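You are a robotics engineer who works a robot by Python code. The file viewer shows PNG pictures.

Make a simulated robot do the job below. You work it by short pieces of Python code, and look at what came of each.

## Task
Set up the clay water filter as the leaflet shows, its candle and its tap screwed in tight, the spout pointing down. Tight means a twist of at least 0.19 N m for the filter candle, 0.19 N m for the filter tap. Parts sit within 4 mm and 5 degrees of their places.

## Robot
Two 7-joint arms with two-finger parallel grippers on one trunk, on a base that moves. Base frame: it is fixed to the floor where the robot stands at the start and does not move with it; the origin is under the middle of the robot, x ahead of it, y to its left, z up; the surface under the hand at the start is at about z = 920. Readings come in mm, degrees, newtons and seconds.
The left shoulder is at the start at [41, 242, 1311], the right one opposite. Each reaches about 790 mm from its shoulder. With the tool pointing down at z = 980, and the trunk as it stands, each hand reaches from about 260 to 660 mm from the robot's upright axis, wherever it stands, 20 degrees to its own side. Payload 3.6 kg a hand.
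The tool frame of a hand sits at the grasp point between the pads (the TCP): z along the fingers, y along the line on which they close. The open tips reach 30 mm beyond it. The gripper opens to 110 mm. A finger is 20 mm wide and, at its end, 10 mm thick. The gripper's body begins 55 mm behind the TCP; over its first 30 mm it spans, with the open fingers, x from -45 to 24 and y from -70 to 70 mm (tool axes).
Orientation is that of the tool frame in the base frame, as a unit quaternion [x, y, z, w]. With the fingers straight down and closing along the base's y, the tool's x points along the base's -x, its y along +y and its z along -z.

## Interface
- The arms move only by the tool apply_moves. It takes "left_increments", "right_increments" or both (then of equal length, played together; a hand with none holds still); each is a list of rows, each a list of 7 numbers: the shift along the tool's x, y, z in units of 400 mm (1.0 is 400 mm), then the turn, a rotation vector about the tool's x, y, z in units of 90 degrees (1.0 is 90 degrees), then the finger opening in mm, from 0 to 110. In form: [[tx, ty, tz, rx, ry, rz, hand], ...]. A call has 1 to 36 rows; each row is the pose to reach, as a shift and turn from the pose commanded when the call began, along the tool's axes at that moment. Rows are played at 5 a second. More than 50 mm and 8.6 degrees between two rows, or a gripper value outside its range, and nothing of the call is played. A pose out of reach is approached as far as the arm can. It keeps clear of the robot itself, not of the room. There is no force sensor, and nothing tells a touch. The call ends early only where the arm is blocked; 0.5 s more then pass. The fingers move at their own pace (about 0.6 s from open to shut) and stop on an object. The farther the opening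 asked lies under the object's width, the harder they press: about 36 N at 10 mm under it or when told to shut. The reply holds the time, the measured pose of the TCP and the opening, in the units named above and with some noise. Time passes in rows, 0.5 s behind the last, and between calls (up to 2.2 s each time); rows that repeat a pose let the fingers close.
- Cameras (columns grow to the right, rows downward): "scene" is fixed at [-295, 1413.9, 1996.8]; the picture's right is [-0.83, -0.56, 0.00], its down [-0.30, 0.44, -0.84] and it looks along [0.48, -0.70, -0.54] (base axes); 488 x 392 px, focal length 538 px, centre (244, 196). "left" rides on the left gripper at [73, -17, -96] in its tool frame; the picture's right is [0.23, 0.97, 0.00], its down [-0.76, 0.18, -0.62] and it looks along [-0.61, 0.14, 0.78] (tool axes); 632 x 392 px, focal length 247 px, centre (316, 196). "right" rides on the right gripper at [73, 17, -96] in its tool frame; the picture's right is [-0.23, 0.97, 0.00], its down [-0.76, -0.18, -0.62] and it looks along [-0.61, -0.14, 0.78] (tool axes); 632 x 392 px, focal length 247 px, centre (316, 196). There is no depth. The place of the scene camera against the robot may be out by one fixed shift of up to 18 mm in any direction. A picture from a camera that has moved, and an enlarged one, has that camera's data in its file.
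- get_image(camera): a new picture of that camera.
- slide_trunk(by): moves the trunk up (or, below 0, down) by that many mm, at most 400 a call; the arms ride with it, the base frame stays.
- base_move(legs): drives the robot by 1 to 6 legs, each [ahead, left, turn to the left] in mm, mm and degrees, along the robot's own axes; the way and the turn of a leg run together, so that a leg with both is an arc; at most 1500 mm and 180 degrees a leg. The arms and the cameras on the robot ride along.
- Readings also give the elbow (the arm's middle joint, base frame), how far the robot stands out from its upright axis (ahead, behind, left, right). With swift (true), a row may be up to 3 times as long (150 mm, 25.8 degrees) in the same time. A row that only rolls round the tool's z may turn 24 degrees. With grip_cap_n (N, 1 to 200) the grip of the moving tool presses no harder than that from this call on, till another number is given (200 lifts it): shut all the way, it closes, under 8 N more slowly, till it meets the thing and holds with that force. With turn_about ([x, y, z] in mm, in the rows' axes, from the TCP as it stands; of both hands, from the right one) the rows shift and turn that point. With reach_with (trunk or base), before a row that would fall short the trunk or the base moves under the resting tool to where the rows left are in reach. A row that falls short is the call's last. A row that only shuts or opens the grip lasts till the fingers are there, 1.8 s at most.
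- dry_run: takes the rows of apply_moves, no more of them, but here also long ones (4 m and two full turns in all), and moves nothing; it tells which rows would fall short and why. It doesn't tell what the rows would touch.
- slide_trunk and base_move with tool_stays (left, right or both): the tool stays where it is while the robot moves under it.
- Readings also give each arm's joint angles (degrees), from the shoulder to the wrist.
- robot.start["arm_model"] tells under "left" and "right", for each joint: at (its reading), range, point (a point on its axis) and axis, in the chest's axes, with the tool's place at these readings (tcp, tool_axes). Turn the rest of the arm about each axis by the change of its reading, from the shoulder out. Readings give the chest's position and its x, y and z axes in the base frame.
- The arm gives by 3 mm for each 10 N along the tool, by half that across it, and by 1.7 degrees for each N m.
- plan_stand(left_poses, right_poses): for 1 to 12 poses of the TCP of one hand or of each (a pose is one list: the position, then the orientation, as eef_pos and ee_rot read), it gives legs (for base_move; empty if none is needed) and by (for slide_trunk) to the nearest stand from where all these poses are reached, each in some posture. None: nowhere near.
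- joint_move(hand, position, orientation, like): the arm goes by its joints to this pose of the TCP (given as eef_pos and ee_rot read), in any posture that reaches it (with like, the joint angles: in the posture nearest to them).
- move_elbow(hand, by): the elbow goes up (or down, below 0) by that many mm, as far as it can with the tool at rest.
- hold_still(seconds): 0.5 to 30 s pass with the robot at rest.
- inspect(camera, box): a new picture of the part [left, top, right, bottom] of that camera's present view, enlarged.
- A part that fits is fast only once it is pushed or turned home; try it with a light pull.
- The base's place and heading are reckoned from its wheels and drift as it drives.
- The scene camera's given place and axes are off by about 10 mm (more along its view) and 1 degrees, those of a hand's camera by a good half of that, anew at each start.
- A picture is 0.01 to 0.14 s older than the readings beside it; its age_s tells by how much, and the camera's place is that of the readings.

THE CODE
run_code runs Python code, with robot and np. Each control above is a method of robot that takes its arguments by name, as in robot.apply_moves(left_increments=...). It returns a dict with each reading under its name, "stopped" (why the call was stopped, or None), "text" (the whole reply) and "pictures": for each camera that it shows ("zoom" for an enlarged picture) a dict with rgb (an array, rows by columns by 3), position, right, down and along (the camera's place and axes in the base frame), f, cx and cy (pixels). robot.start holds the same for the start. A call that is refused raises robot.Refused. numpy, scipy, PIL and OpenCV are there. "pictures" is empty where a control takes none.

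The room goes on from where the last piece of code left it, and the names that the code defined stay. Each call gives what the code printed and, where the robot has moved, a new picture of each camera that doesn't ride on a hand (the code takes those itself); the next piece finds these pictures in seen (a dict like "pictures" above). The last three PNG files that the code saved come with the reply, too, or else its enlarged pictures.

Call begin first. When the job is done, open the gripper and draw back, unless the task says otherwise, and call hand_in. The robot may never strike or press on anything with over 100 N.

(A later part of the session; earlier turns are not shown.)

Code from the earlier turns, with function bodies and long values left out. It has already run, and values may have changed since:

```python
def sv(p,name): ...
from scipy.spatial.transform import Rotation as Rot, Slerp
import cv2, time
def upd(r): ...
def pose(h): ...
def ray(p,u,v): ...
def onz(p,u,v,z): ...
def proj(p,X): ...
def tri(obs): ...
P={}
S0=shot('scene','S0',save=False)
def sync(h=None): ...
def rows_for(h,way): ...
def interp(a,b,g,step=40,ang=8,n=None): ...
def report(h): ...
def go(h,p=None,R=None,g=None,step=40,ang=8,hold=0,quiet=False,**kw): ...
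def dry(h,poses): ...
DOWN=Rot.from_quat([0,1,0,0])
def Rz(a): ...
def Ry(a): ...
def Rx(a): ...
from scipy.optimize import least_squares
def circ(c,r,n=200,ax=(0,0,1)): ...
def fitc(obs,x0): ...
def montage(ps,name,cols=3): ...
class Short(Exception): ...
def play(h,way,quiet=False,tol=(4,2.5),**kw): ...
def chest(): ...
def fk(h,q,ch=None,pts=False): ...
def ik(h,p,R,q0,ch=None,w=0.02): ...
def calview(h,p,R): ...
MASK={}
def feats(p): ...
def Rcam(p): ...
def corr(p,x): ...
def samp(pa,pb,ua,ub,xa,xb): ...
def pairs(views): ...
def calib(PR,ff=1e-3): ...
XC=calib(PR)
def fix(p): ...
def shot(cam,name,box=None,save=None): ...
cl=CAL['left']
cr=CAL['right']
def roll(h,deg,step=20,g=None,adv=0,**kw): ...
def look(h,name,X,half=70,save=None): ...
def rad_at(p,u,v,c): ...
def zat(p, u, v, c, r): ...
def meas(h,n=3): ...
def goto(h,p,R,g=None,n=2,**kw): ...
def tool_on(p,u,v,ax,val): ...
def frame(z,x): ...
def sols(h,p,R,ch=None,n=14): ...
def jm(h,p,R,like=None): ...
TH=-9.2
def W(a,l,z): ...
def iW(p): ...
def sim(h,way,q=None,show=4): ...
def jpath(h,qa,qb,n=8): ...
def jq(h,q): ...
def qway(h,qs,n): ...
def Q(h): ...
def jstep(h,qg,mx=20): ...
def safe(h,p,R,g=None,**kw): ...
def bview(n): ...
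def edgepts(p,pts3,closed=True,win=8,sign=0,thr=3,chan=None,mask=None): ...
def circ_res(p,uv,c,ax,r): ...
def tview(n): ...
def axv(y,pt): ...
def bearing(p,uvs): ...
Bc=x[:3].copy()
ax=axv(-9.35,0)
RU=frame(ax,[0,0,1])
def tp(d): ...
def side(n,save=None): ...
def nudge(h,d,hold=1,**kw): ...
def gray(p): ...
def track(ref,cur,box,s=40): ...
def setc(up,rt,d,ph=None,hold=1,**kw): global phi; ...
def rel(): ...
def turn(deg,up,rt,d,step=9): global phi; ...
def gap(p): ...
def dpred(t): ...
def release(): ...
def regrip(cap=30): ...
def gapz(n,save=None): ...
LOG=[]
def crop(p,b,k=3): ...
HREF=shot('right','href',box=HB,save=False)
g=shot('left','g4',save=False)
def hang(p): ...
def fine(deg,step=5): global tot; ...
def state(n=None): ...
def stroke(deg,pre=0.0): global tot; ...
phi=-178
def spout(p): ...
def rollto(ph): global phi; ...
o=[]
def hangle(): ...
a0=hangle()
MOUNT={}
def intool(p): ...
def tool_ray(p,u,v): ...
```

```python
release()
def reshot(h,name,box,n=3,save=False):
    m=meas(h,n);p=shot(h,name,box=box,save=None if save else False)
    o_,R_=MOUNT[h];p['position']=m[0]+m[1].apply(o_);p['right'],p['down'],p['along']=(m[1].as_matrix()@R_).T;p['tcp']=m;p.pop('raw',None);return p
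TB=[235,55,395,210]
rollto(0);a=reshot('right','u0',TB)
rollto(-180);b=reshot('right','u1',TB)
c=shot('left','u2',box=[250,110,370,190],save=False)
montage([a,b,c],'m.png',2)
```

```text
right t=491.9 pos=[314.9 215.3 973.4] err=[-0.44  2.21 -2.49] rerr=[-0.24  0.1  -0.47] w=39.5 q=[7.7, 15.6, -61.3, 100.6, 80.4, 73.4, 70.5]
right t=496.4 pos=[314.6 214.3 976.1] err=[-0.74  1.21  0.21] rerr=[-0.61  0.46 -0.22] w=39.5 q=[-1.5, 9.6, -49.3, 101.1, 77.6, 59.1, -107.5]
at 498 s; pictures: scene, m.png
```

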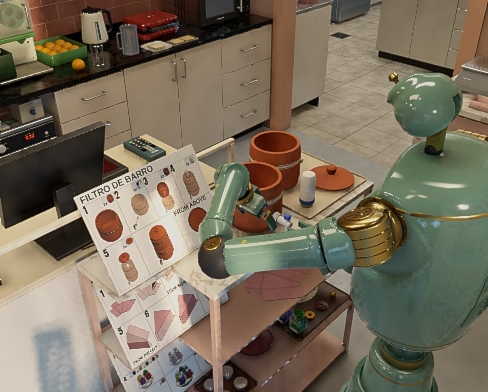

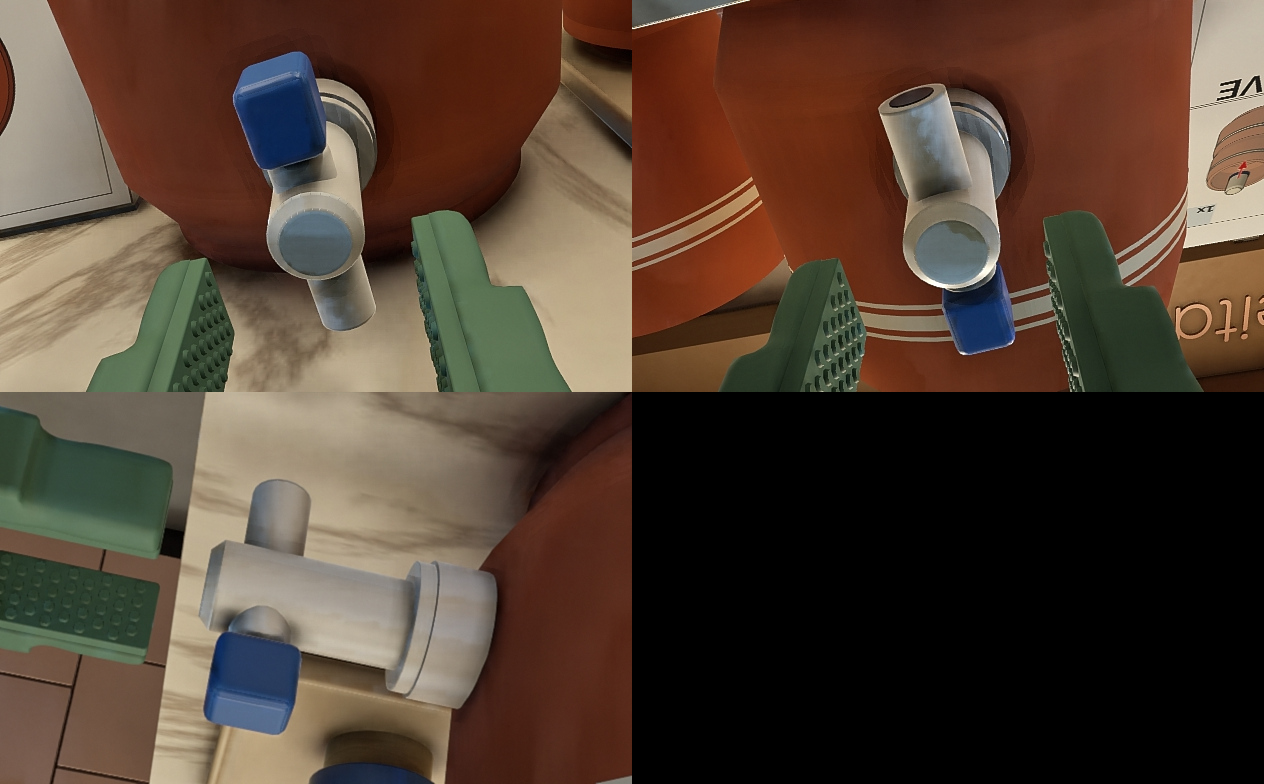

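```python
def onpl(p,u,v,c,n):
    o,d=ray(p,u,v);return o+d*((c-o)@n)/(d@n)
def tapang(p,end,pt,sgn):
    E=onpl(p,*end,Bc-ax*52.3,ax);Sx=onpl(p,*pt,Bc-ax*37.9,ax);d=RU.inv().apply(Sx-E)*sgn
    print(RU.inv().apply(E-Bc),d,np.degrees(np.arctan2(d[1],d[0])))
print(tri([(a,314.5,242),(b,319,251)])[0]-Bc@np.eye(3), RU.inv().apply(tri([(a,314.5,242),(b,319,251)])[0]-Bc))
tapang(b,(319,251),(279.5,96.5),-1)
tapang(a,(314.5,242),hang(a)+.5,1)
tapang(a,(314.5,242),(349,319),-1)
tapang(b,(319,251),(350,318),1)
```

```text
[-51.84   9.78  -0.52] [ -0.52  -1.22 -52.74]
[ -0.46  -0.36 -52.3 ] [ 29.93  -2.5  -14.4 ] -4.774891982152226
[ -0.56  -2.09 -52.3 ] [24.95 -2.04 14.4 ] -4.664229628798667
[ -0.56  -2.09 -52.3 ] [ 32.29  -2.56 -14.4 ] -4.5271976262620335
[ -0.46  -0.36 -52.3 ] [29.19 -2.25 14.4 ] -4.406324783109781
at 498 s; pictures: none, as the robot has not moved
```

```python
def hcyl(p,uv,r=25.5,c=(0,0)):
    o,d=tool_ray(p,*uv);oc=o[:2]-np.array(c);dd=d[:2];A=dd@dd;b_=oc@dd;cc=oc@oc-r*r;t=(-b_-np.sqrt(b_*b_-A*cc))/A;X=o+d*t;return np.degrees(np.arctan2(X[1]-c[1],X[0]-c[0])),X[2]
print('HREF',-50.67+hcyl(HREF,hang(HREF)+.5)[0],hcyl(HREF,hang(HREF)+.5)[1])
for ph,e,_,hz in LOG[4:]:
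    an,z=hcyl(hz,hang(hz)+.5);print(ph,round(e[2],2),'tap',round(ph+e[2]+an,2),'z',round(z,1))
```

```text
HREF -48.87932294499993 0.8383034861129488
-40 -0.49 tap -50.17 z 3.9
-30 -1.2 tap -50.98 z 5.1
-20 -2.87 tap -53.18 z 6.0
-15 -3.17 tap -56.19 z 8.1
-10 -3.81 tap -56.93 z 8.0
-50 -0.22 tap -50.78 z 4.9
-52 0.38 tap -50.89 z 4.7
-55 0.3 tap -51.05 z 5.3
-60 0.32 tap -51.29 z 5.3
-64 0.57 tap -53.95 z 5.3
-67 0.57 tap -56.54 z 5.2
-70 0.53 tap -59.21 z 5.4
-72 0.27 tap -61.23 z 5.3
-74 0.06 tap -63.42 z 5.3
-76 0.31 tap -65.16 z 5.3
-78 -0.12 tap -67.53 z 5.3
-30.0 0.4 tap -27.21 z 0.2
-26.0 -0.32 tap -23.98 z 0.2
-22.0 -0.42 tap -20.07 z 0.1
-19.0 -0.28 tap -16.94 z 0.1
-16.0 -0.14 tap -13.85 z 0.2
-13.0 -0.19 tap -10.93 z 0.2
-10.0 -0.41 tap -8.18 z 0.2
-7.0 -0.64 tap -5.47 z 0.1
-5.0 -0.55 tap -4.67 z 0.6
-3.0 -0.64 tap -5.27 z 1.3
at 498 s; pictures: none, as the robot has not moved
```

```python
rollto(0);tot=1080;regrip(36)
LB=[250,110,370,190]
def lang():
    p=shot('left','lz',box=LB,save=False)
    hnd,v=track(P['u2'],p,(208,270,300,345),30);bs,v2=track(P['u2'],p,(440,160,510,325),20)
    return hnd-bs,round(v,2),round(v2,2)
# pixels per degree for the handle's top in the left view
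def hp(an): return proj(P['u2'],Bc-ax*38+RU.apply([33*np.cos(np.radians(an)),33*np.sin(np.radians(an)),0]))
K=hp(0.5)-hp(-0.5);print(K)
def step(d):
    e,hx=fine(d);s,v,v2=lang();an=-4.6+s@K/(K@K);print('     left view',s,v,v2,'tap',round(an,2),'| right view',round(phi+e+hcyl(P['hz'],hang(P['hz'])+.5)[0],2));return e,an
step(0)
for d in(3,2,2,2,2,2,2,2,1.5,1.5):
    e,an=step(d)
    if e<-1.05 or an>2: break
```

```text
right t=501.6 pos=[315.4 213.4 975.8] err=[ 0.06  0.31 -0.09] rerr=[-0.39  0.19 -0.14] w=39.5 q=[18.6, 20.0, -74.6, 100.9, 83.4, 87.4, 68.3]
[-0.34  1.03]
0 rerr [-0.31 -0.21 -0.42] fk -0.44 rel [-0.49 -1.69 11.47] handle [233.24 179.58] w 20.8 [90.1 83.1 72.4]
     left view [-0.22  0.08] 0.99 1.0 tap -4.47 | right view -6.88
3 rerr [-0.42  0.07 -0.76] fk -0.63 rel [-0.89 -1.79 11.46] handle [220.96 178.33] w 20.6 [89.7 83.3 75.2]
     left view [-0.29  0.25] 0.99 1.0 tap -4.3 | right view -7.44
5 rerr [-0.63  0.03 -1.1 ] fk -1.04 rel [-0.99 -1.89 11.44] handle [213.94 180.02] w 20.6 [89.6 83.3 76.7]
     left view [-0.23 -0.34] 0.99 1.0 tap -4.83 | right view -7.59
at 510 s; pictures: scene, 868_zoom.png, 872_zoom.png, 873_zoom.png
```

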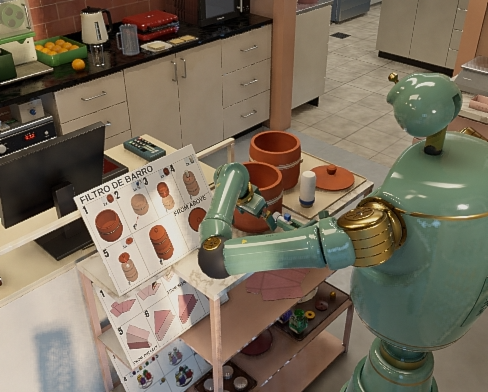

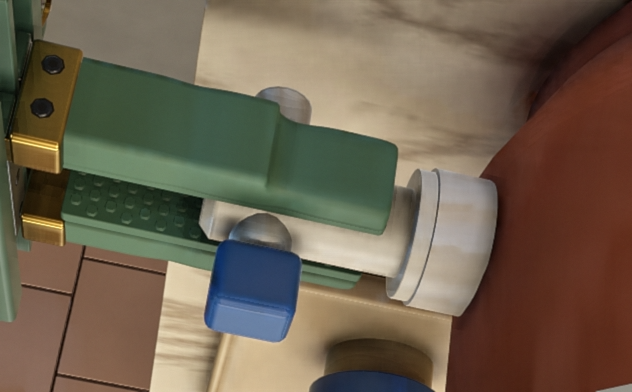

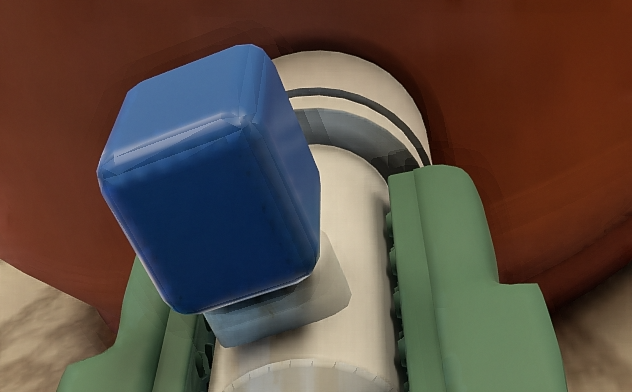

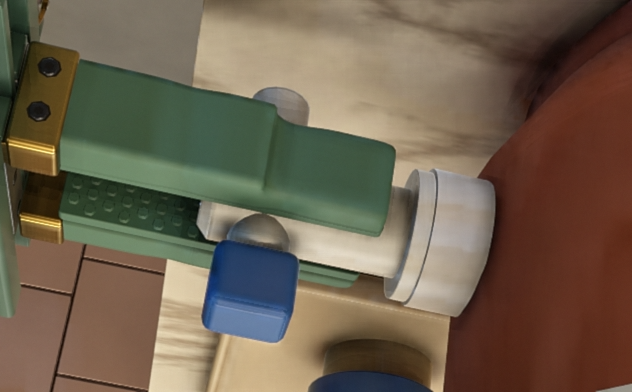

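```python
for d in(1,1,1,1):
    e,an=step(d)
    if e<-1.45 or an>2: break
```

```text
6 rerr [-0.6   0.02 -0.92] fk -0.86 rel [-0.79 -1.89 11.44] handle [209.9  183.72] w 20.6 [89.6 83.4 77.7]
     left view [-0.31  0.53] 0.99 1.0 tap -4.05 | right view -7.33
7 rerr [-0.55  0.12 -1.14] fk -1.08 rel [-0.89 -1.89 11.44] handle [206.37 184.26] w 20.6 [89.6 83.2 78.8]
     left view [-0.24 -0.08] 0.99 1.0 tap -4.6 | right view -7.51
8 rerr [-0.48  0.09 -0.75] fk -0.79 rel [-0.89 -1.99 11.42] handle [205.03 184.1 ] w 20.6 [89.6 83.3 80. ]
     left view [-0.52  1.61] 0.99 1.0 tap -3.04 | right view -6.52
9 rerr [-0.58 -0.04 -1.03] fk -0.94 rel [-0.89 -1.99 11.42] handle [202.72 185.45] w 20.6 [89.7 83.3 80.7]
     left view [-0.58  1.8 ] 0.99 1.0 tap -2.86 | right view -6.39
at 516 s; pictures: scene, 889_zoom.png, 893_zoom.png, 894_zoom.png
```

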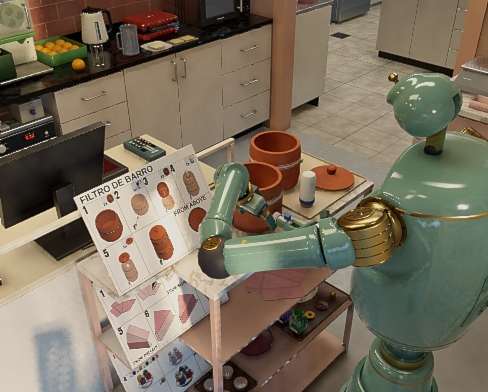

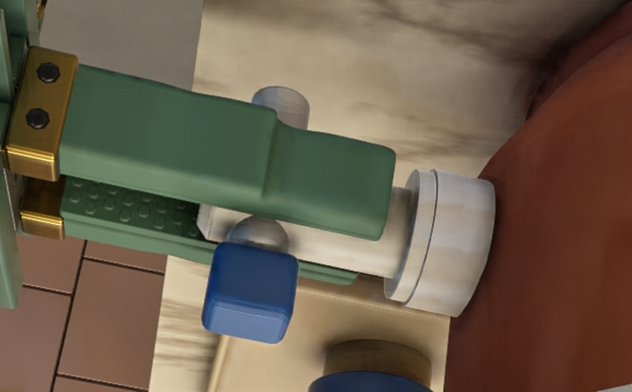

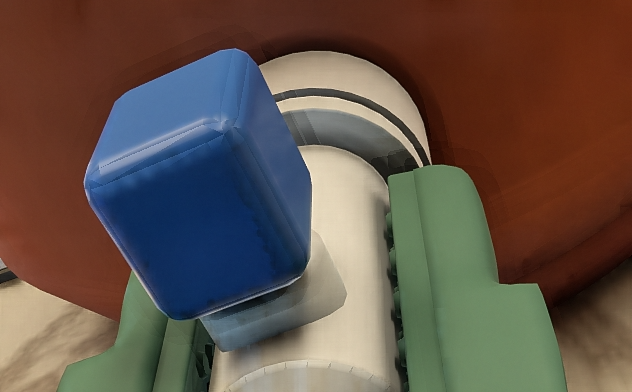

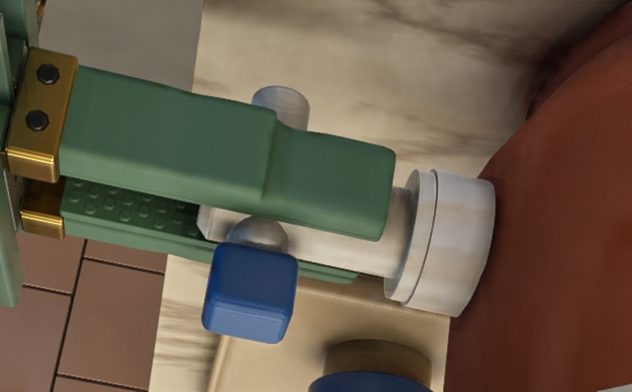

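```python
for d in(1,)*7:
    e,an=step(d)
    if e<-1.45 or an>-0.3: break
```

```text
10 rerr [-0.59 -0.04 -0.89] fk -1.04 rel [-0.79 -1.99 11.42] handle [201.78 186.1 ] w 20.6 [89.7 83.1 81.7]
     left view [-0.5  1.3] 0.98 1.0 tap -3.32 | right view -5.48
11 rerr [-0.59 -0.05 -0.75] fk -0.84 rel [-0.79 -1.99 11.42] handle [201.64 186.1 ] w 20.6 [89.7 83.1 82.9]
     left view [-0.8   2.36] 0.97 1.0 tap -2.31 | right view -4.38
12 rerr [-0.52 -0.03 -1.01] fk -1.02 rel [-0.79 -1.99 11.42] handle [201.49 186.13] w 20.6 [89.7 83.  83.7]
     left view [-0.88  3.3 ] 0.97 1.0 tap -1.46 | right view -3.68
13 rerr [-0.61 -0.03 -0.79] fk -0.72 rel [-0.79 -2.08 11.41] handle [201.35 186.29] w 20.6 [89.8 83.  85. ]
     left view [-1.22  4.47] 0.96 1.0 tap -0.34 | right view -2.5
14 rerr [-0.61  0.07 -0.96] fk -0.88 rel [-0.79 -1.99 11.42] handle [200.23 187.09] w 20.6 [89.7 83.  85.8]
     left view [-1.42  4.84] 0.96 1.0 tap 0.04 | right view -1.94
at 523 s; pictures: scene, 915_zoom.png, 919_zoom.png, 920_zoom.png
```

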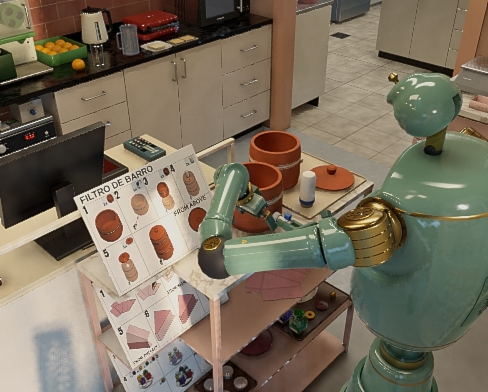

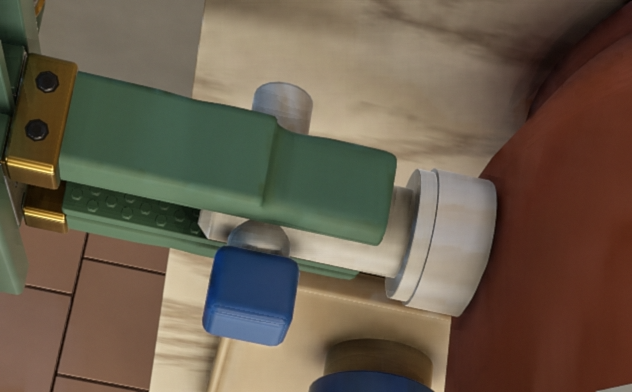

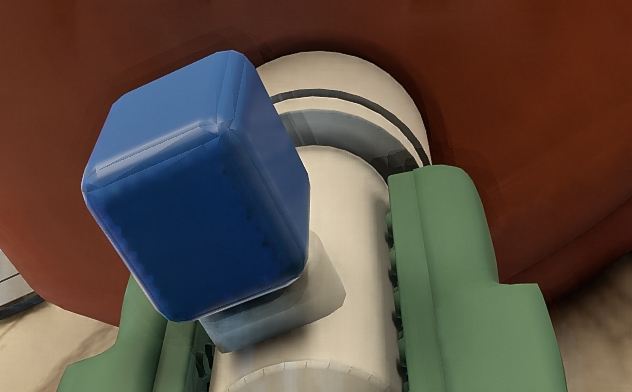

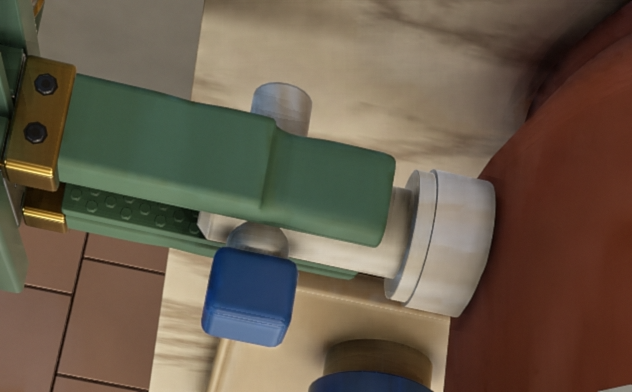

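```python
for d in(1,1):
    e,an=step(d)
    if e<-1.4 or an>1.5: break
go('right',g=46,quiet=True,tol=(8,8))
tot=1080
turn(-phi,-0.3,0,dpred(1080),step=5)
setc(0,0,dpred(tot)-52,step=20)
a=reshot('right','u0',TB)
print(lang());montage([a,P['lz']],'m.png',2)
```

```text
15 rerr [-0.54  0.   -1.23] fk -1.18 rel [-0.59 -1.99 11.42] handle [197.79 189.63] w 20.6 [89.7 83.  86.5]
     left view [-1.4   4.89] 0.96 1.0 tap 0.08 | right view -1.78
16 rerr [-0.54  0.09 -1.16] fk -1.2 rel [-0.49 -1.89 11.44] handle [193.95 192.85] w 20.6 [89.7 82.9 87.5]
     left view [-1.37  4.9 ] 0.96 1.0 tap 0.08 | right view -1.64
(array([-1.27,  4.62], dtype=float32), 0.96, 1.0)
at 530 s; pictures: scene, m.png
```

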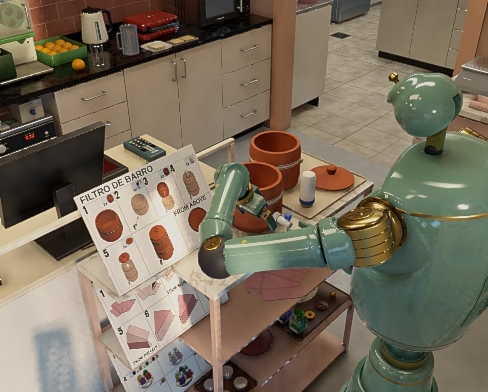

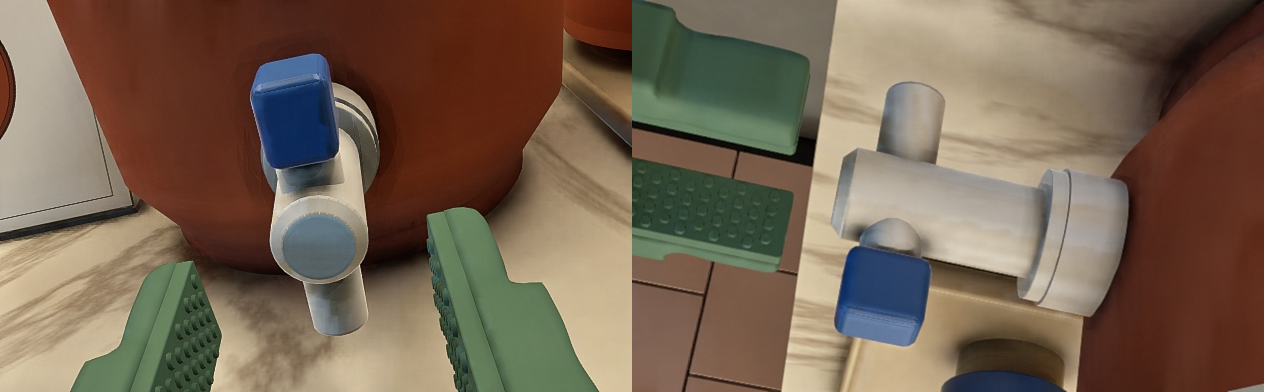

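```python
tapang(a,(319,246.5),hang(a)+.5,1)
sync('right')
go('right',W(230,240,985),RU,g=110,step=25)
v1=reshot('right','v1',None)
safe('right',W(230,130,985),Rz(-10)*RU*Ry(12),step=25)
v2=reshot('right','v2',None);v2z=reshot('right','v2z',[230,0,530,186],save=True)
safe('right',W(230,0,985),Rz(0)*RU*Ry(12),step=25)
v3=reshot('right','v3',None);v3z=reshot('right','v3z',[150,0,450,186],save=True)
montage([v1,v2,v3],'m.png',2)
```

```text
[  0.24  -1.65 -52.3 ] [25.25  0.18 14.4 ] 0.41969335177130057
right t=530.9 pos=[263.8 198.7 984.9] err=[-1.61 -1.44 -0.1 ] rerr=[-0.13  0.42  0.1 ] w=109.8 q=[12.7, 25.8, -75.7, 110.8, 78.2, 91.0, 65.0]
right t=533.9 pos=[248.5  89.5 985.4] err=[ 0.67 -2.06  0.4 ] rerr=[-0.29 -0.05  0.17] w=109.8 q=[9.3, 36.5, -71.2, 107.5, 62.1, 100.2, 76.1]
time_s: 538.6
left_eef_pos: [395.6, 351.7, 1086.0]
left_ee_rot: [0.734, 0.628, -0.197, 0.168]
left_grip_width: 110.0
left_joint angles: [71.3, 38.6, -71.4, 99.0, 115.2, -85.3, -10.1]
left_elbow: [264.9, 698.0, 1223.8]
right_eef_pos: [226.7, -39.2, 988.5]
right_ee_rot: [0.629, -0.05, 0.773, 0.064]
right_grip_width: 109.8
right_joint angles: [12.2, 61.8, -75.5, 108.9, 64.6, 93.6, 104.5]
right_elbow: [-88.4, -178.4, 1146.0]
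right joints allow a turn about the tool's z of: [70.0, -360.0]
trunk travel left (down, up): [-428.0, 335.0]
robot x, y, heading: [-80.7, 330.6, -9.0]
stands out: [538.0, 314.0, 487.0, 574.0]
chest position: [-60.9, 327.2, 1313.6]
chest axes: [[0.9858, -0.1579, -0.0577], [0.1582, 0.9874, 0.0001], [0.057, -0.0092, 0.9983]]
right t=538.6 pos=[226.7 -39.2 988.5] err=[-0.34 -2.43  3.5 ] rerr=[-0.14  0.28  0.03] w=109.8 q=[12.2, 61.8, -75.5, 108.9, 64.6, 93.6, 104.5]
Traceback (most recent call last):
  File "code75", line 8, in <module>
    safe('right',W(230,0,985),Rz(0)*RU*Ry(12),step=25)
    ~~~~^^^^^^^^^^^^^^^^^^^^^^^^^^^^^^^^^^^^^^^^^^^^^^
  File "code36", line 7, in safe
    return go(h,p,R,g,**kw)
  File "code5", line 33, in go
    return play(h,w,quiet,**kw)
  File "code8", line 13, in play
    print(r['text']); report(h); sync(h); raise Short()
                                          ^^^^^^^^^^^^^
Short
at 539 s; pictures: scene, v2z.png
```

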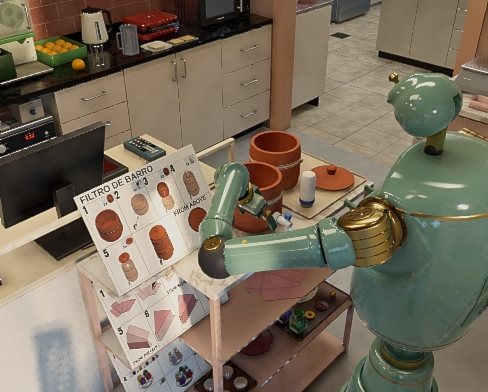

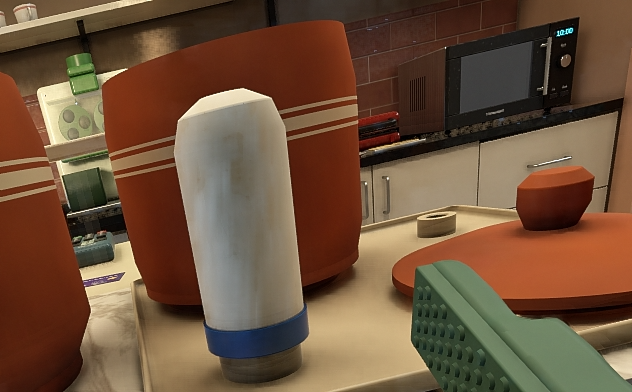

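```python
sync('right')
v3=reshot('right','v3',None);v3z=reshot('right','v3z',[130,0,400,167],save=True)
montage([v1,v2,v3],'m.png',2)
```

```text
at 542 s; pictures: scene, v3z.png, m.png
```

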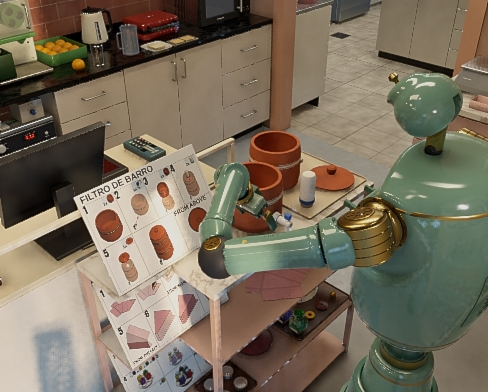

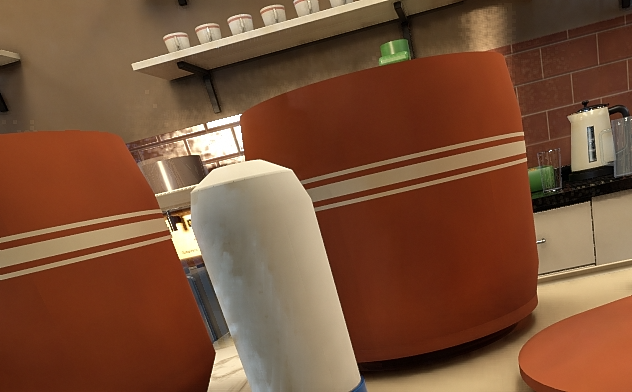

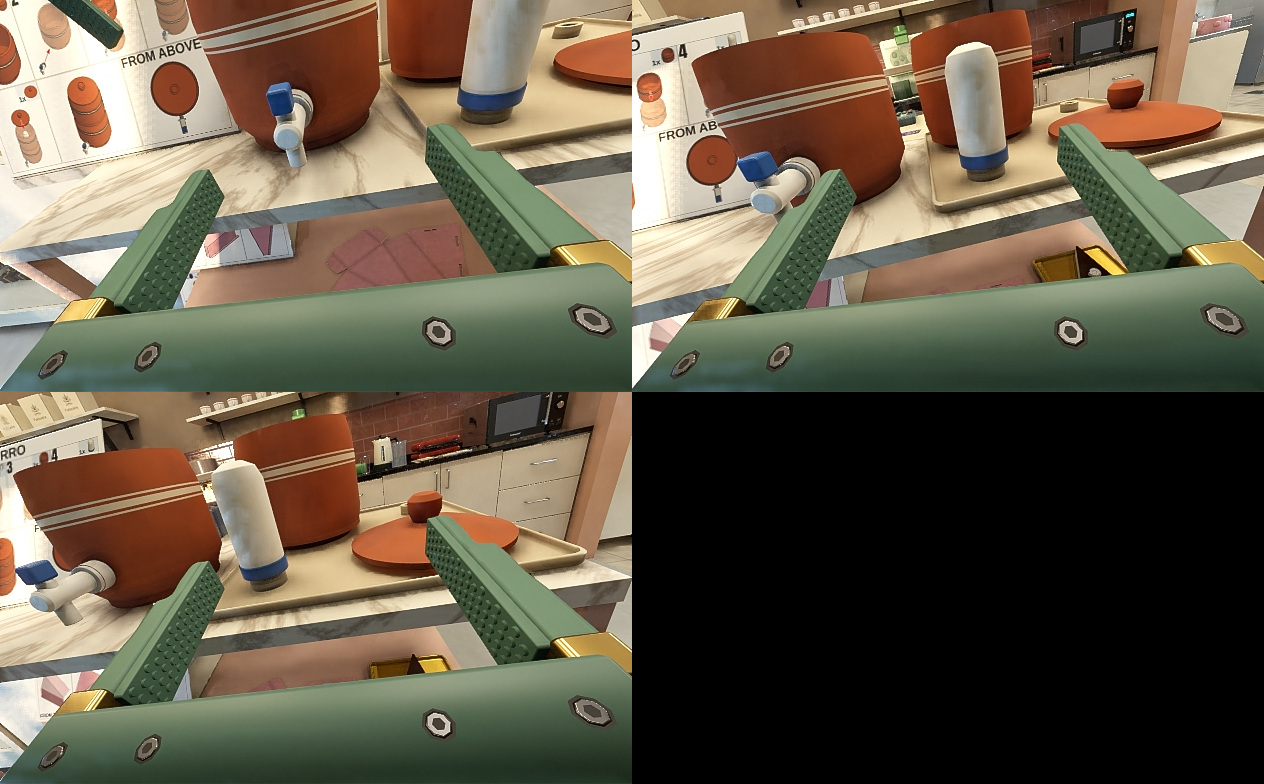

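```python
Z=np.array([0,0,1.])
def fitrim(views,c,radii,wins=(5,3,2),mask=True,show=None,tilt=False):
    x=np.r_[c,0,0,radii].astype(float)
    def nv(y): n=np.array([y[3],y[4],1.]);return n/np.linalg.norm(n)
    for win in wins:
        E=[]
        for p in views:
            mk=None
            if mask and abs(p['f']-246.6)<1: mk=lambda u,v,p=p: 0<=u<632 and 0<=v<392 and MASK[p['hand']][int(v),int(u)]>0
            for j,r in enumerate(x[5:]):
                pts=circ(x[:3],r,120,nv(x))
                if ((pts-p['position'])@p['along']).min()<20: continue
                e=edgepts(p,pts,win=win*p['f']/246.6,thr=6,mask=mk)
                if len(e)>4: E.append((p,j,e))
        f=lambda y: np.concatenate([circ_res(p,e,y[:3],nv(y),y[5+j]) for p,j,e in E]+[y[3:5]*(1 if tilt else 1e4)])
        s=least_squares(f,x,loss='cauchy',f_scale=0.7);x=s.x
    print('c',x[:3],'W',iW(x[:3]),'tilt',np.degrees(x[3:5]),'radii',x[5:],'med',np.median(np.abs(s.fun)).round(2),len(s.fun))
    if show:
        o=[]
        for p in views[:9]:
            im=np.asarray(p['rgb']).astype(np.uint8).copy()
            for r in x[5:]:
                for q in proj(p,circ(x[:3],r,70,nv(x))):
                    if np.abs(q).max()<5000: cv2.circle(im,(int(q[0]),int(q[1])),1,(0,255,0),-1)
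            o.append({'rgb':im})
        montage(o,show,3 if len(o)>4 else 2)
    return x
xu=fitrim([cr[i] for i in(0,1,3,7,8,9,10,11)],[575,-54,1093],[86,75],show='m.png')
xl=fitrim([cl[i] for i in(0,1,3,4,5,6)]+[cr[0],cr[8],cr[11]],[512,179,1093],[87,76],show='m2.png')
```

```text
c [ 577.51  -54.26 1089.97] W [ 578.76   38.78 1089.97] tilt [-0. -0.] radii [86.57 76.44] med 0.47 1236
c [ 512.08  180.22 1092.99] W [ 476.68  259.77 1092.99] tilt [-0.  0.] radii [87.86 77.75] med 0.48 1499
at 542 s; pictures: m.png, m2.png
```

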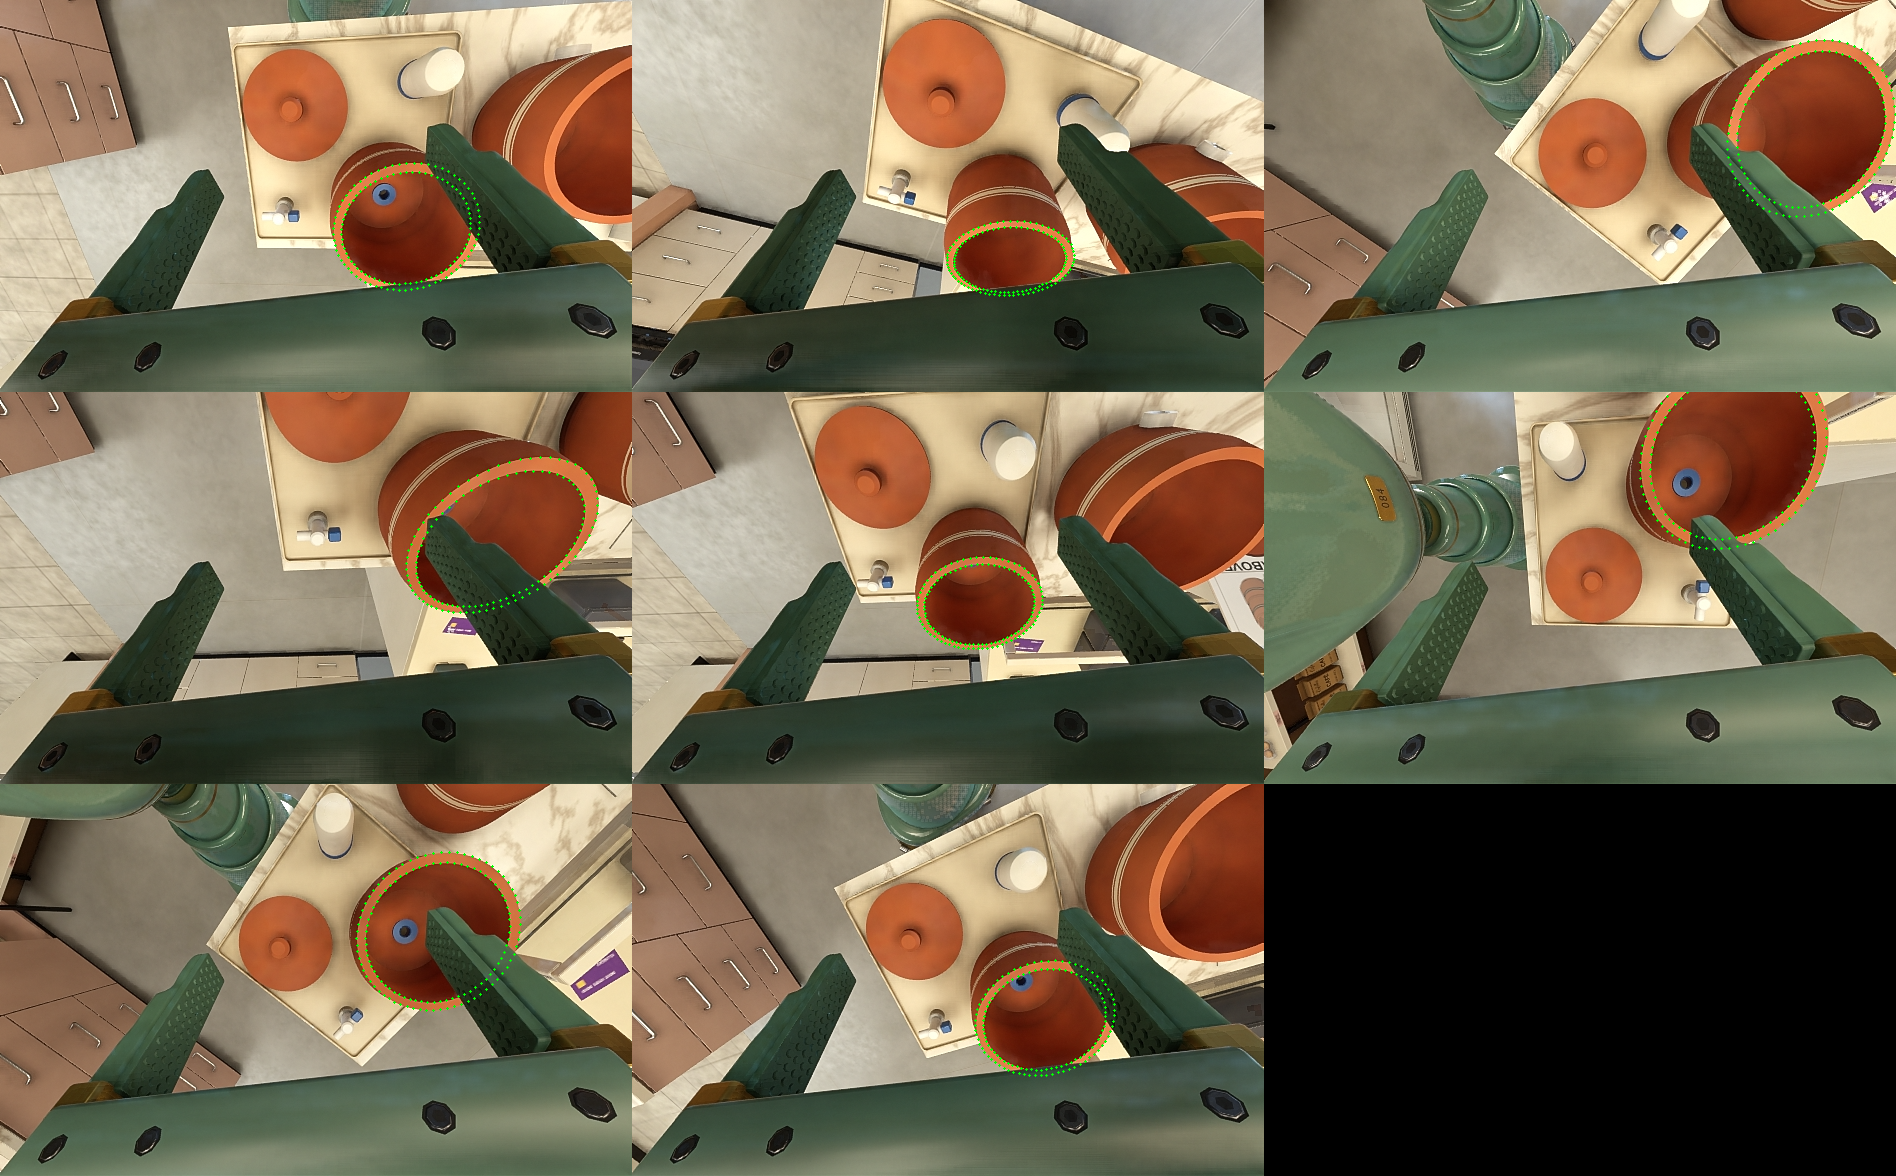

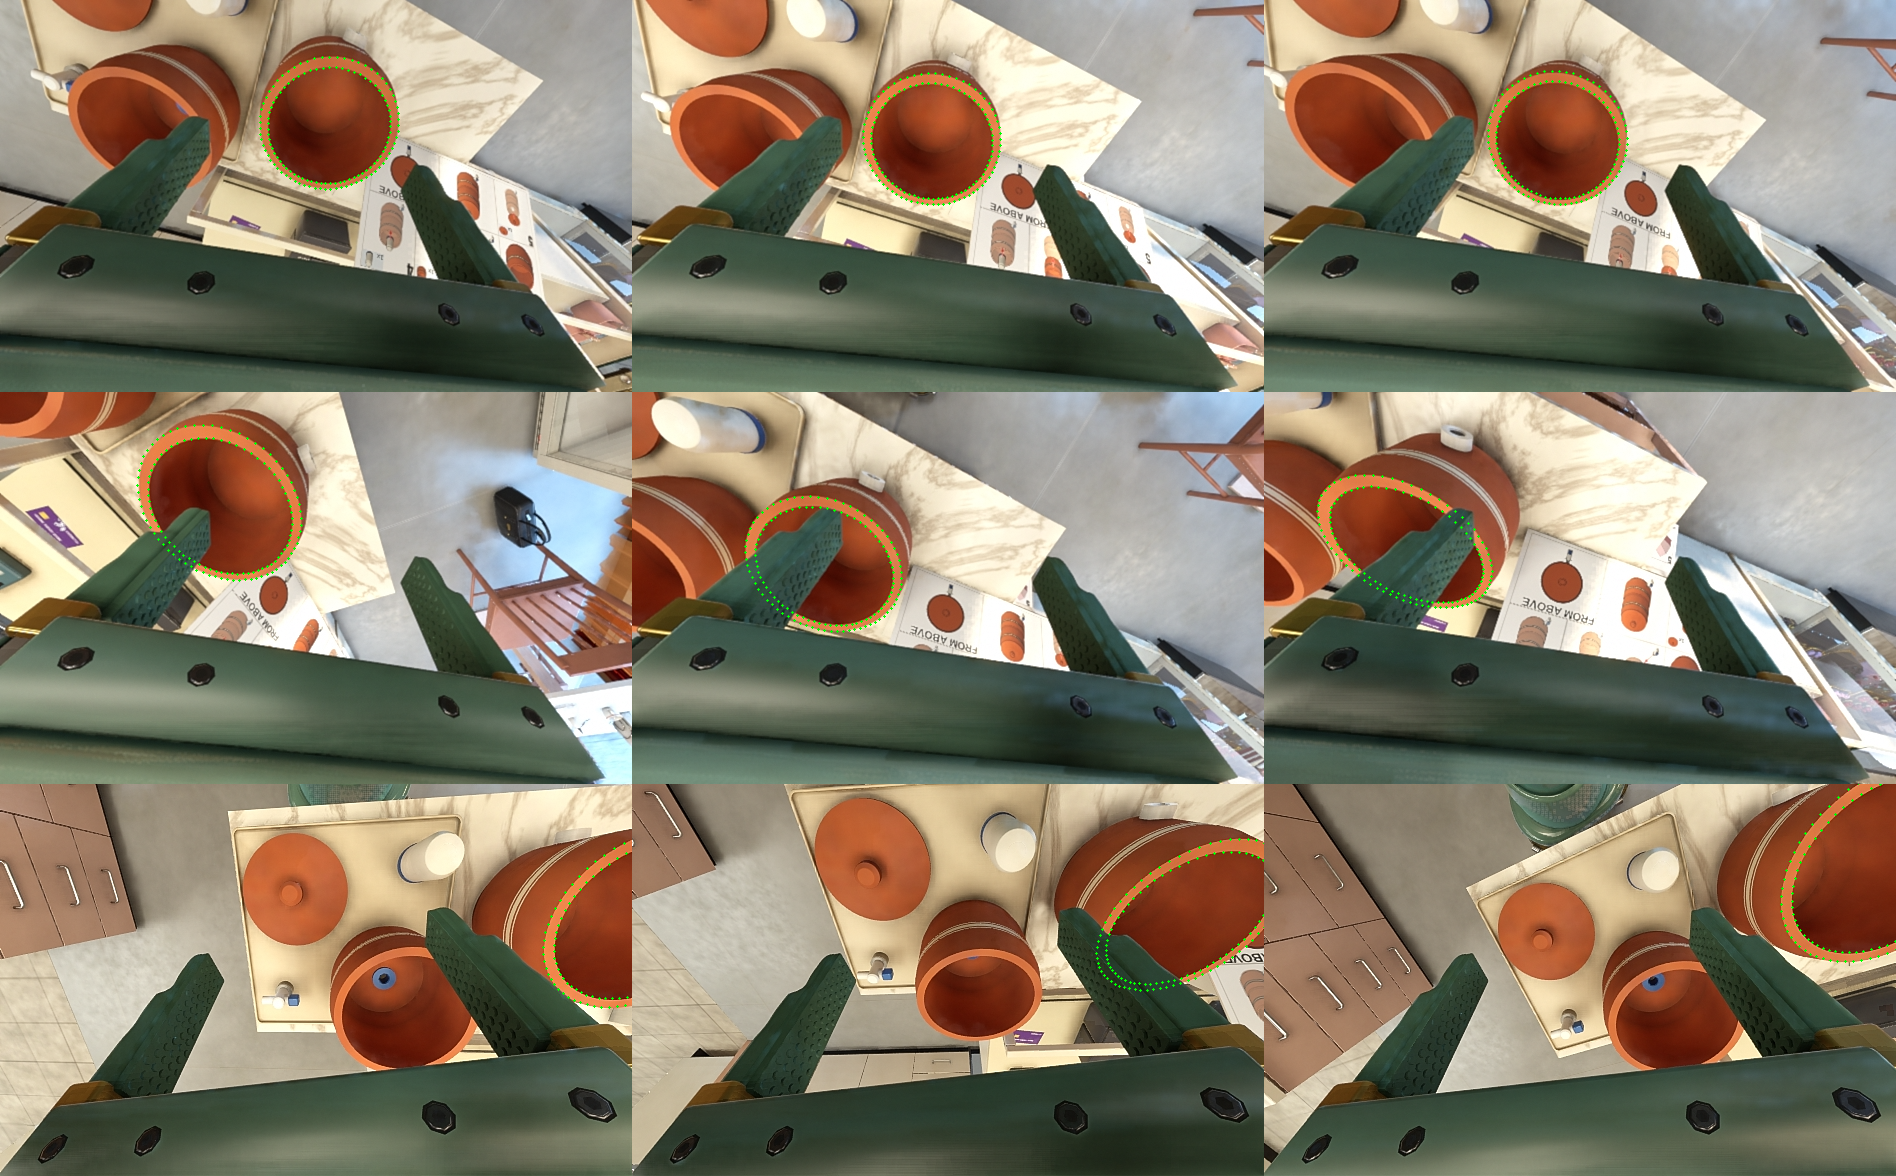

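```python
def prof(p,uv,c):
    o,d=ray(p,*uv);t=((np.array(c)-o)[:2]@d[:2])/(d[:2]@d[:2]);X=o+d*t;return round(float(np.linalg.norm((X-c)[:2])),1),round(float(X[2]),1)
def sil(p,c,L,R_):
    a=[prof(p,uv,c) for uv in L];b=[prof(p,uv,c) for uv in R_];print(' L',a);print(' R',b)
cu=xu[:3]
print('upper v2z');sil(v2z,cu,[(103,80),(104,125),(113,175),(131,250),(146,288),(151,299)],[(343,23),(353,62),(357,105),(360,200),(360,240),(358,259),(352,268)])
print('upper v3z');sil(v3z,cu,[(240,118),(245,160)],[(505,56),(517,97),(525,145),(536,250),(538,290),(536,307),(533,314),(519,322)])
print('foot front', [prof(v3z,(440,352),cu),onz(v3z,440,358,924)-cu,onz(v3z,490,343,924)-cu,onz(v3z,380,372,924)-cu])
for uv in[(440,358),(490,343),(380,372)]: print(np.linalg.norm((onz(v3z,*uv,924)-cu)[:2]))
cc,e=tri([(v2z,262,372),(v3,270,190),(v1,486,117)]);print(cc,e)
cd=np.array([404.3,13.3,0])
print('candle');sil(v2z,cd,[(198,100),(177,125),(175,150),(190,250),(205,320),(209,348),(219,360),(222,372)],[(243,89),(271,98),(285,125),(296,230),(303,305),(309,330),(301,345),(301,365)])
cn=np.array([410.3,-180.4,0])
print('knob');sil(v2z,cn,[(530,171),(517,189),(517,210),(525,228),(391,276)],[(580,166),(594,180),(592,205),(580,222)])
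```

```text
upper v2z
 L [(81.4, 1092.8), (88.2, 1065.1), (90.3, 1031.1), (90.3, 974.2), (85.4, 941.3), (83.4, 931.2)]
 R [(89.5, 1089.7), (94.5, 1066.2), (95.8, 1040.1), (94.8, 977.2), (93.4, 947.7), (91.2, 933.2), (86.3, 926.5)]
upper v3z
 L [(83.1, 1090.9), (87.9, 1067.8)]
 R [(90.7, 1090.5), (94.9, 1067.4), (96.2, 1039.7), (95.1, 973.2), (93.1, 945.3), (90.1, 933.2), (87.3, 928.3), (76.3, 923.6)]
foot front [(12.4, 910.7), array([ -61.67,   -7.7 , -165.97]), array([ -53.98,  -44.43, -165.97]), array([ -61.48,   34.42, -165.97])]
62.14948746941465
69.90850026861133
70.46272028675598
[403.08  10.13 923.43] [2.42, 3.19, 0.96]
candle
 L [(7.6, 1053.8), (18.6, 1046.2), (21.6, 1036.6), (23.4, 992.1), (22.5, 955.9), (23.2, 940.3), (19.1, 932.4), (18.6, 925.1)]
 R [(12.2, 1053.8), (23.5, 1047.9), (28.2, 1036.5), (28.4, 991.8), (28.1, 955.0), (29.8, 941.4), (25.0, 933.6), (23.9, 922.2)]
knob
 L [(9.5, 985.7), (15.2, 976.8), (14.4, 964.9), (9.6, 953.9), (84.8, 934.6)]
 R [(13.6, 984.6), (20.6, 976.4), (21.2, 963.2), (16.8, 954.5)]
at 542 s; pictures: none, as the robot has not moved
```

```python
print('leaflet top right',iW(tri([(S0,192,144),(P['g2'],200,2)])[0]))
DW=Rz(TH)*DOWN
def chW(a,l,dz=0): return (W(a+21,l,1311+dz),(Rz(TH)*Ry(3.4)).as_matrix())
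seeds={'left':[[100,30,-90,80,-115,115,-150],[100,30,-90,80,-115,115,160],[110,30,-95,80,150,-110,95]],'right':[[100,30,-90,80,-115,115,-150],[110,30,-95,80,150,-110,95]]}
for a,l,dz in((0,90,0),(0,120,60),(20,130,0)):
    print('stand',a,l,dz)
    for h,sg in(('left',1),('right',-1)):
        for sd in seeds[h]:
            q=np.array(sd,float);out=[]
            for (pa,pl,pz) in((579,39,1070),(579,39,1265),(477,260,1265)):
                q,e=ik(h,W(pa,pl+sg*84.5,pz),DW,q,chW(a,l,dz));out.append(f'{np.round(q).astype(int)} {e:.0f}')
            print(' ',h,*out)
```

```text
leaflet top right [ 646.23  381.13 1178.61]
stand 0 90 0
  left [  90    0  -95   43 -120  101 -168] 0 [ 118   -2 -115   44  -90  107 -172] 13 [ 132   41 -121   92  -95  105 -171] 0
  left [  80   -7  -59   32 -164  120  172] 11 [ 102   -8  -65   29 -161  140  162] 0 [  95   43  -66   92 -153  155  164] 0
  left [  93   -1 -102   43  128  -97   73] 0 [ 110   -7  -96   29  149 -125   80] 0 [ 117   45  -98   92  149 -122   89] 0
  right [  91   17  -95   59 -120  100 -169] 0 [ 122   14 -118   59  -90  103 -172] 14 [ 122  -12 -110   52  -86  107 -155] 0
  right [  93   17 -100   59  125  -97   71] 0 [ 112   13  -99   50  149 -121   79] 0 [ 117  -11 -100   52  154 -114  100] 0
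stand 0 120 60
  left [  83  -12  -96   24 -120   95 -172] 0 [ 111   -8 -116   37  -91  105 -172] 6 [ 124   40 -119   96  -97   97 -161] 0
  left [  81  -22  -49    2 -164   97  172] 8 [  95  -11  -62   30 -163  133  169] 0 [  84   40  -61   96 -157  150  172] 0
  left [  86  -12 -107   24  128  -92   64] 0 [ 105  -10 -101   30  145 -115   77] 0 [ 113   43 -103   96  140 -109   87] 0
  right [  84   19  -95   57 -121   94 -170] 0 [ 117   18 -120   63  -90   97 -172] 6 [ 118   -5 -111   66  -88   97 -146] 0
  right [  87   19 -102   57  119  -90   65] 0 [ 108   20 -102   59  141 -112   74] 0 [ 112   -3 -103   66  145 -104   99] 0
stand 20 130 0
  left [  90   -4  -95   45 -120  101 -162] 0 [ 118   -7 -114   40  -90  110 -172] 7 [ 131   39 -116   97  -95  105 -163] 0
  left [  87  -23  -73    5 -144  110  172] 17 [ 105  -10  -74   32 -146  135  172] 0 [  95   40  -65   97 -152  156  172] 0
  left [  93   -5 -103   45  128  -97   78] 0 [ 111  -10  -96   32  150 -124   85] 0 [ 118   42  -98   97  150 -119   95] 0
  right [  91   26  -95   70 -121  100 -167] 0 [ 125   21 -120   68  -90  102 -172] 10 [ 125   -2 -109   70  -85  102 -148] 0
  right [ 93  26 -99  70 123 -97  73] 0 [ 114   23 -100   63  149 -120   80] 0 [ 119    0 -100   70  153 -110  103] 0
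at 542 s; pictures: none, as the robot has not moved
```

```python
for a,l in((0,70),(0,100),(0,130)):
    print('stand',a,l)
    for h,sg in(('left',1),('right',-1)):
        q=np.array([93,10,-100,50,128,-97,73],float);out=[]
        for (pa,pl,pz,dz) in((579,39,1140,0),(579,39,1070,0),(477,260,1265,195),(477,260,1235,195)):
            q,e=ik(h,W(pa,pl+sg*84.5,pz),DW,q,chW(a,l,dz));out.append(f'{np.round(q).astype(int)} {e:.0f}')
        print(' ',h,*out)
sync()
go('right',W(230,0,1100),RU,step=30);go('right',W(280,0,1300),RU,step=30)
sync();go('left',W(300,450,1200),Rz(TH-90)*Ry(-10)*DOWN)
g=shot('left','g5')
for uv in[(250,40),(240,62)]: print([iW(onz(g,*uv,z)) for z in(50,200)])
```

```text
stand 0 70
  left [ 100    4 -100   49  134 -106   77] 0 [  93    3 -101   48  127  -97   73] 0 [  97   50 -104   97  119  -94   75] 0 [  93   49 -104   96  115  -90   74] 0
  right [ 100   14 -100   58  133 -105   76] 0 [  93   14 -101   57  126  -96   72] 0 [  95  -13 -104   55  128  -95   95] 0 [  91  -14 -105   53  125  -92   93] 0
stand 0 100
  left [  99   -2  -99   42  134 -107   77] 0 [  92   -3 -101   40  128  -98   73] 0 [  97   46 -104   98  119  -94   79] 0 [  93   45 -104   96  115  -90   78] 0
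  right [ 101   19 -100   61  133 -105   74] 0 [  94   18 -101   60  125  -96   70] 0 [  96   -7 -104   63  127  -93   97] 0 [  92   -7 -106   62  123  -91   95] 0
stand 0 130
  left [  98  -10  -98   31  134 -108   76] 0 [  91  -11 -101   29  128 -100   71] 0 [  97   42 -104   97  119  -93   83] 0 [  93   41 -105   96  115  -90   82] 0
  right [ 101   23 -100   63  132 -105   72] 0 [  93   22 -101   62  125  -96   68] 0 [  96   -1 -105   70  126  -92   97] 0 [  93   -1 -106   69  122  -90   96] 0
right t=543.0 pos=[ 224.7  -35.5 1098.7] err=[-2.34  1.27 -1.3 ] rerr=[-0.17 -0.15  0.27] w=109.8 q=[16.7, 80.6, -71.1, 139.7, 91.9, 85.2, 91.3]
time_s: 543.6
left_eef_pos: [395.7, 351.9, 1086.1]
left_ee_rot: [0.734, 0.628, -0.197, 0.168]
left_grip_width: 110.0
left_joint angles: [71.3, 38.6, -71.4, 99.0, 115.2, -85.3, -10.1]
left_elbow: [266.6, 692.5, 1227.0]
right_eef_pos: [234.2, -39.9, 1129.6]
right_ee_rot: [0.703, -0.054, 0.707, 0.057]
right_grip_width: 109.8
right_joint angles: [19.5, 83.9, -68.4, 143.8, 98.6, 83.4, 89.8]
right_elbow: [-103.4, -222.0, 1260.5]
right hand out of reach, approached as far as the arm can: row 2 (row 2: joint 4 at its end (1 is at the shoulder); short by 26.0 mm and 0.0 degrees)
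right joints allow a turn about the tool's z of: [80.0, -260.0]
trunk travel left (down, up): [-428.0, 335.0]
robot x, y, heading: [-80.7, 330.6, -9.0]
stands out: [538.0, 314.0, 488.0, 614.0]
chest position: [-60.9, 327.5, 1313.6]
chest axes: [[0.9858, -0.1579, -0.0576], [0.1582, 0.9874, -0.0002], [0.0569, -0.0089, 0.9983]]
right t=543.6 pos=[ 234.2  -39.9 1129.6] err=[ -42.2     4.87 -170.4 ] rerr=[-0.27 -0.3   0.35] w=109.8 q=[19.5, 83.9, -68.4, 143.8, 98.6, 83.4, 89.8]
Traceback (most recent call last):
  File "code80", line 10, in <module>
    go('right',W(230,0,1100),RU,step=30);go('right',W(280,0,1300),RU,step=30)
                                         ~~^^^^^^^^^^^^^^^^^^^^^^^^^^^^^^^^^^
  File "code5", line 33, in go
    return play(h,w,quiet,**kw)
  File "code8", line 13, in play
    print(r['text']); report(h); sync(h); raise Short()
                                          ^^^^^^^^^^^^^
Short
at 544 s; pictures: scene
```

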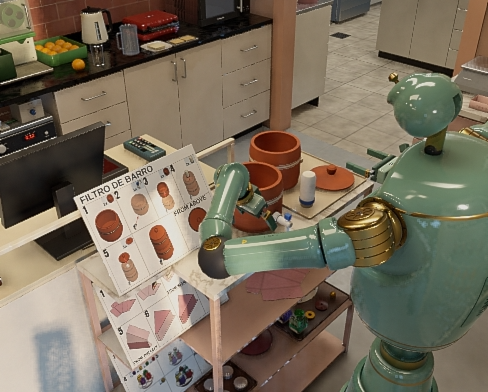

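```python
sync()
safe('right',W(320,0,1180),RU,step=30);safe('right',W(400,0,1290),RU,step=30)
sync();go('left',W(300,450,1200),Rz(TH-90)*Ry(-10)*DOWN)
g=shot('left','g5')
q,e=ik('right',W(330,30,1280),DW,[110,30,-100,90,145,-110,80]);print(q,e)
try: jm('right',W(330,30,1280),DW,q)
except robot.Refused as e: print(e)
```

```text
right t=545.4 pos=[ 316.2  -49.5 1179.2] err=[ 0.32  1.66 -0.8 ] rerr=[ 0.24 -0.1  -0.31] w=109.8 q=[33.2, 77.8, -58.6, 138.3, 126.2, 71.3, 81.8]
right t=546.7 pos=[ 395.3  -64.1 1288.2] err=[ 0.45 -0.15 -1.8 ] rerr=[ 0.08 -0.01 -0.14] w=109.8 q=[57.2, 70.7, -53.8, 129.0, 160.6, 64.4, 62.5]
left t=548.0 pos=[ 369.4  395.7 1201.3] err=[ 1.31 -0.55  1.3 ] rerr=[-0.18 -0.09 -0.4 ] w=110.0 q=[97.3, 39.7, -81.0, 106.3, 135.9, -110.6, 13.2]
[ 123.84   49.56 -104.14   93.94  151.8  -121.44   85.2 ] 0.0031437783477171934
right t=552.5 pos=[ 330.2  -23.2 1279. ] err=[-0.35 -0.05 -1.  ] rerr=[ 0.23 -0.02  0.14] w=109.8 q=[125.1, 49.2, -105.8, 94.0, 151.9, -120.0, 84.2]
at 553 s; pictures: scene, g5.png
```

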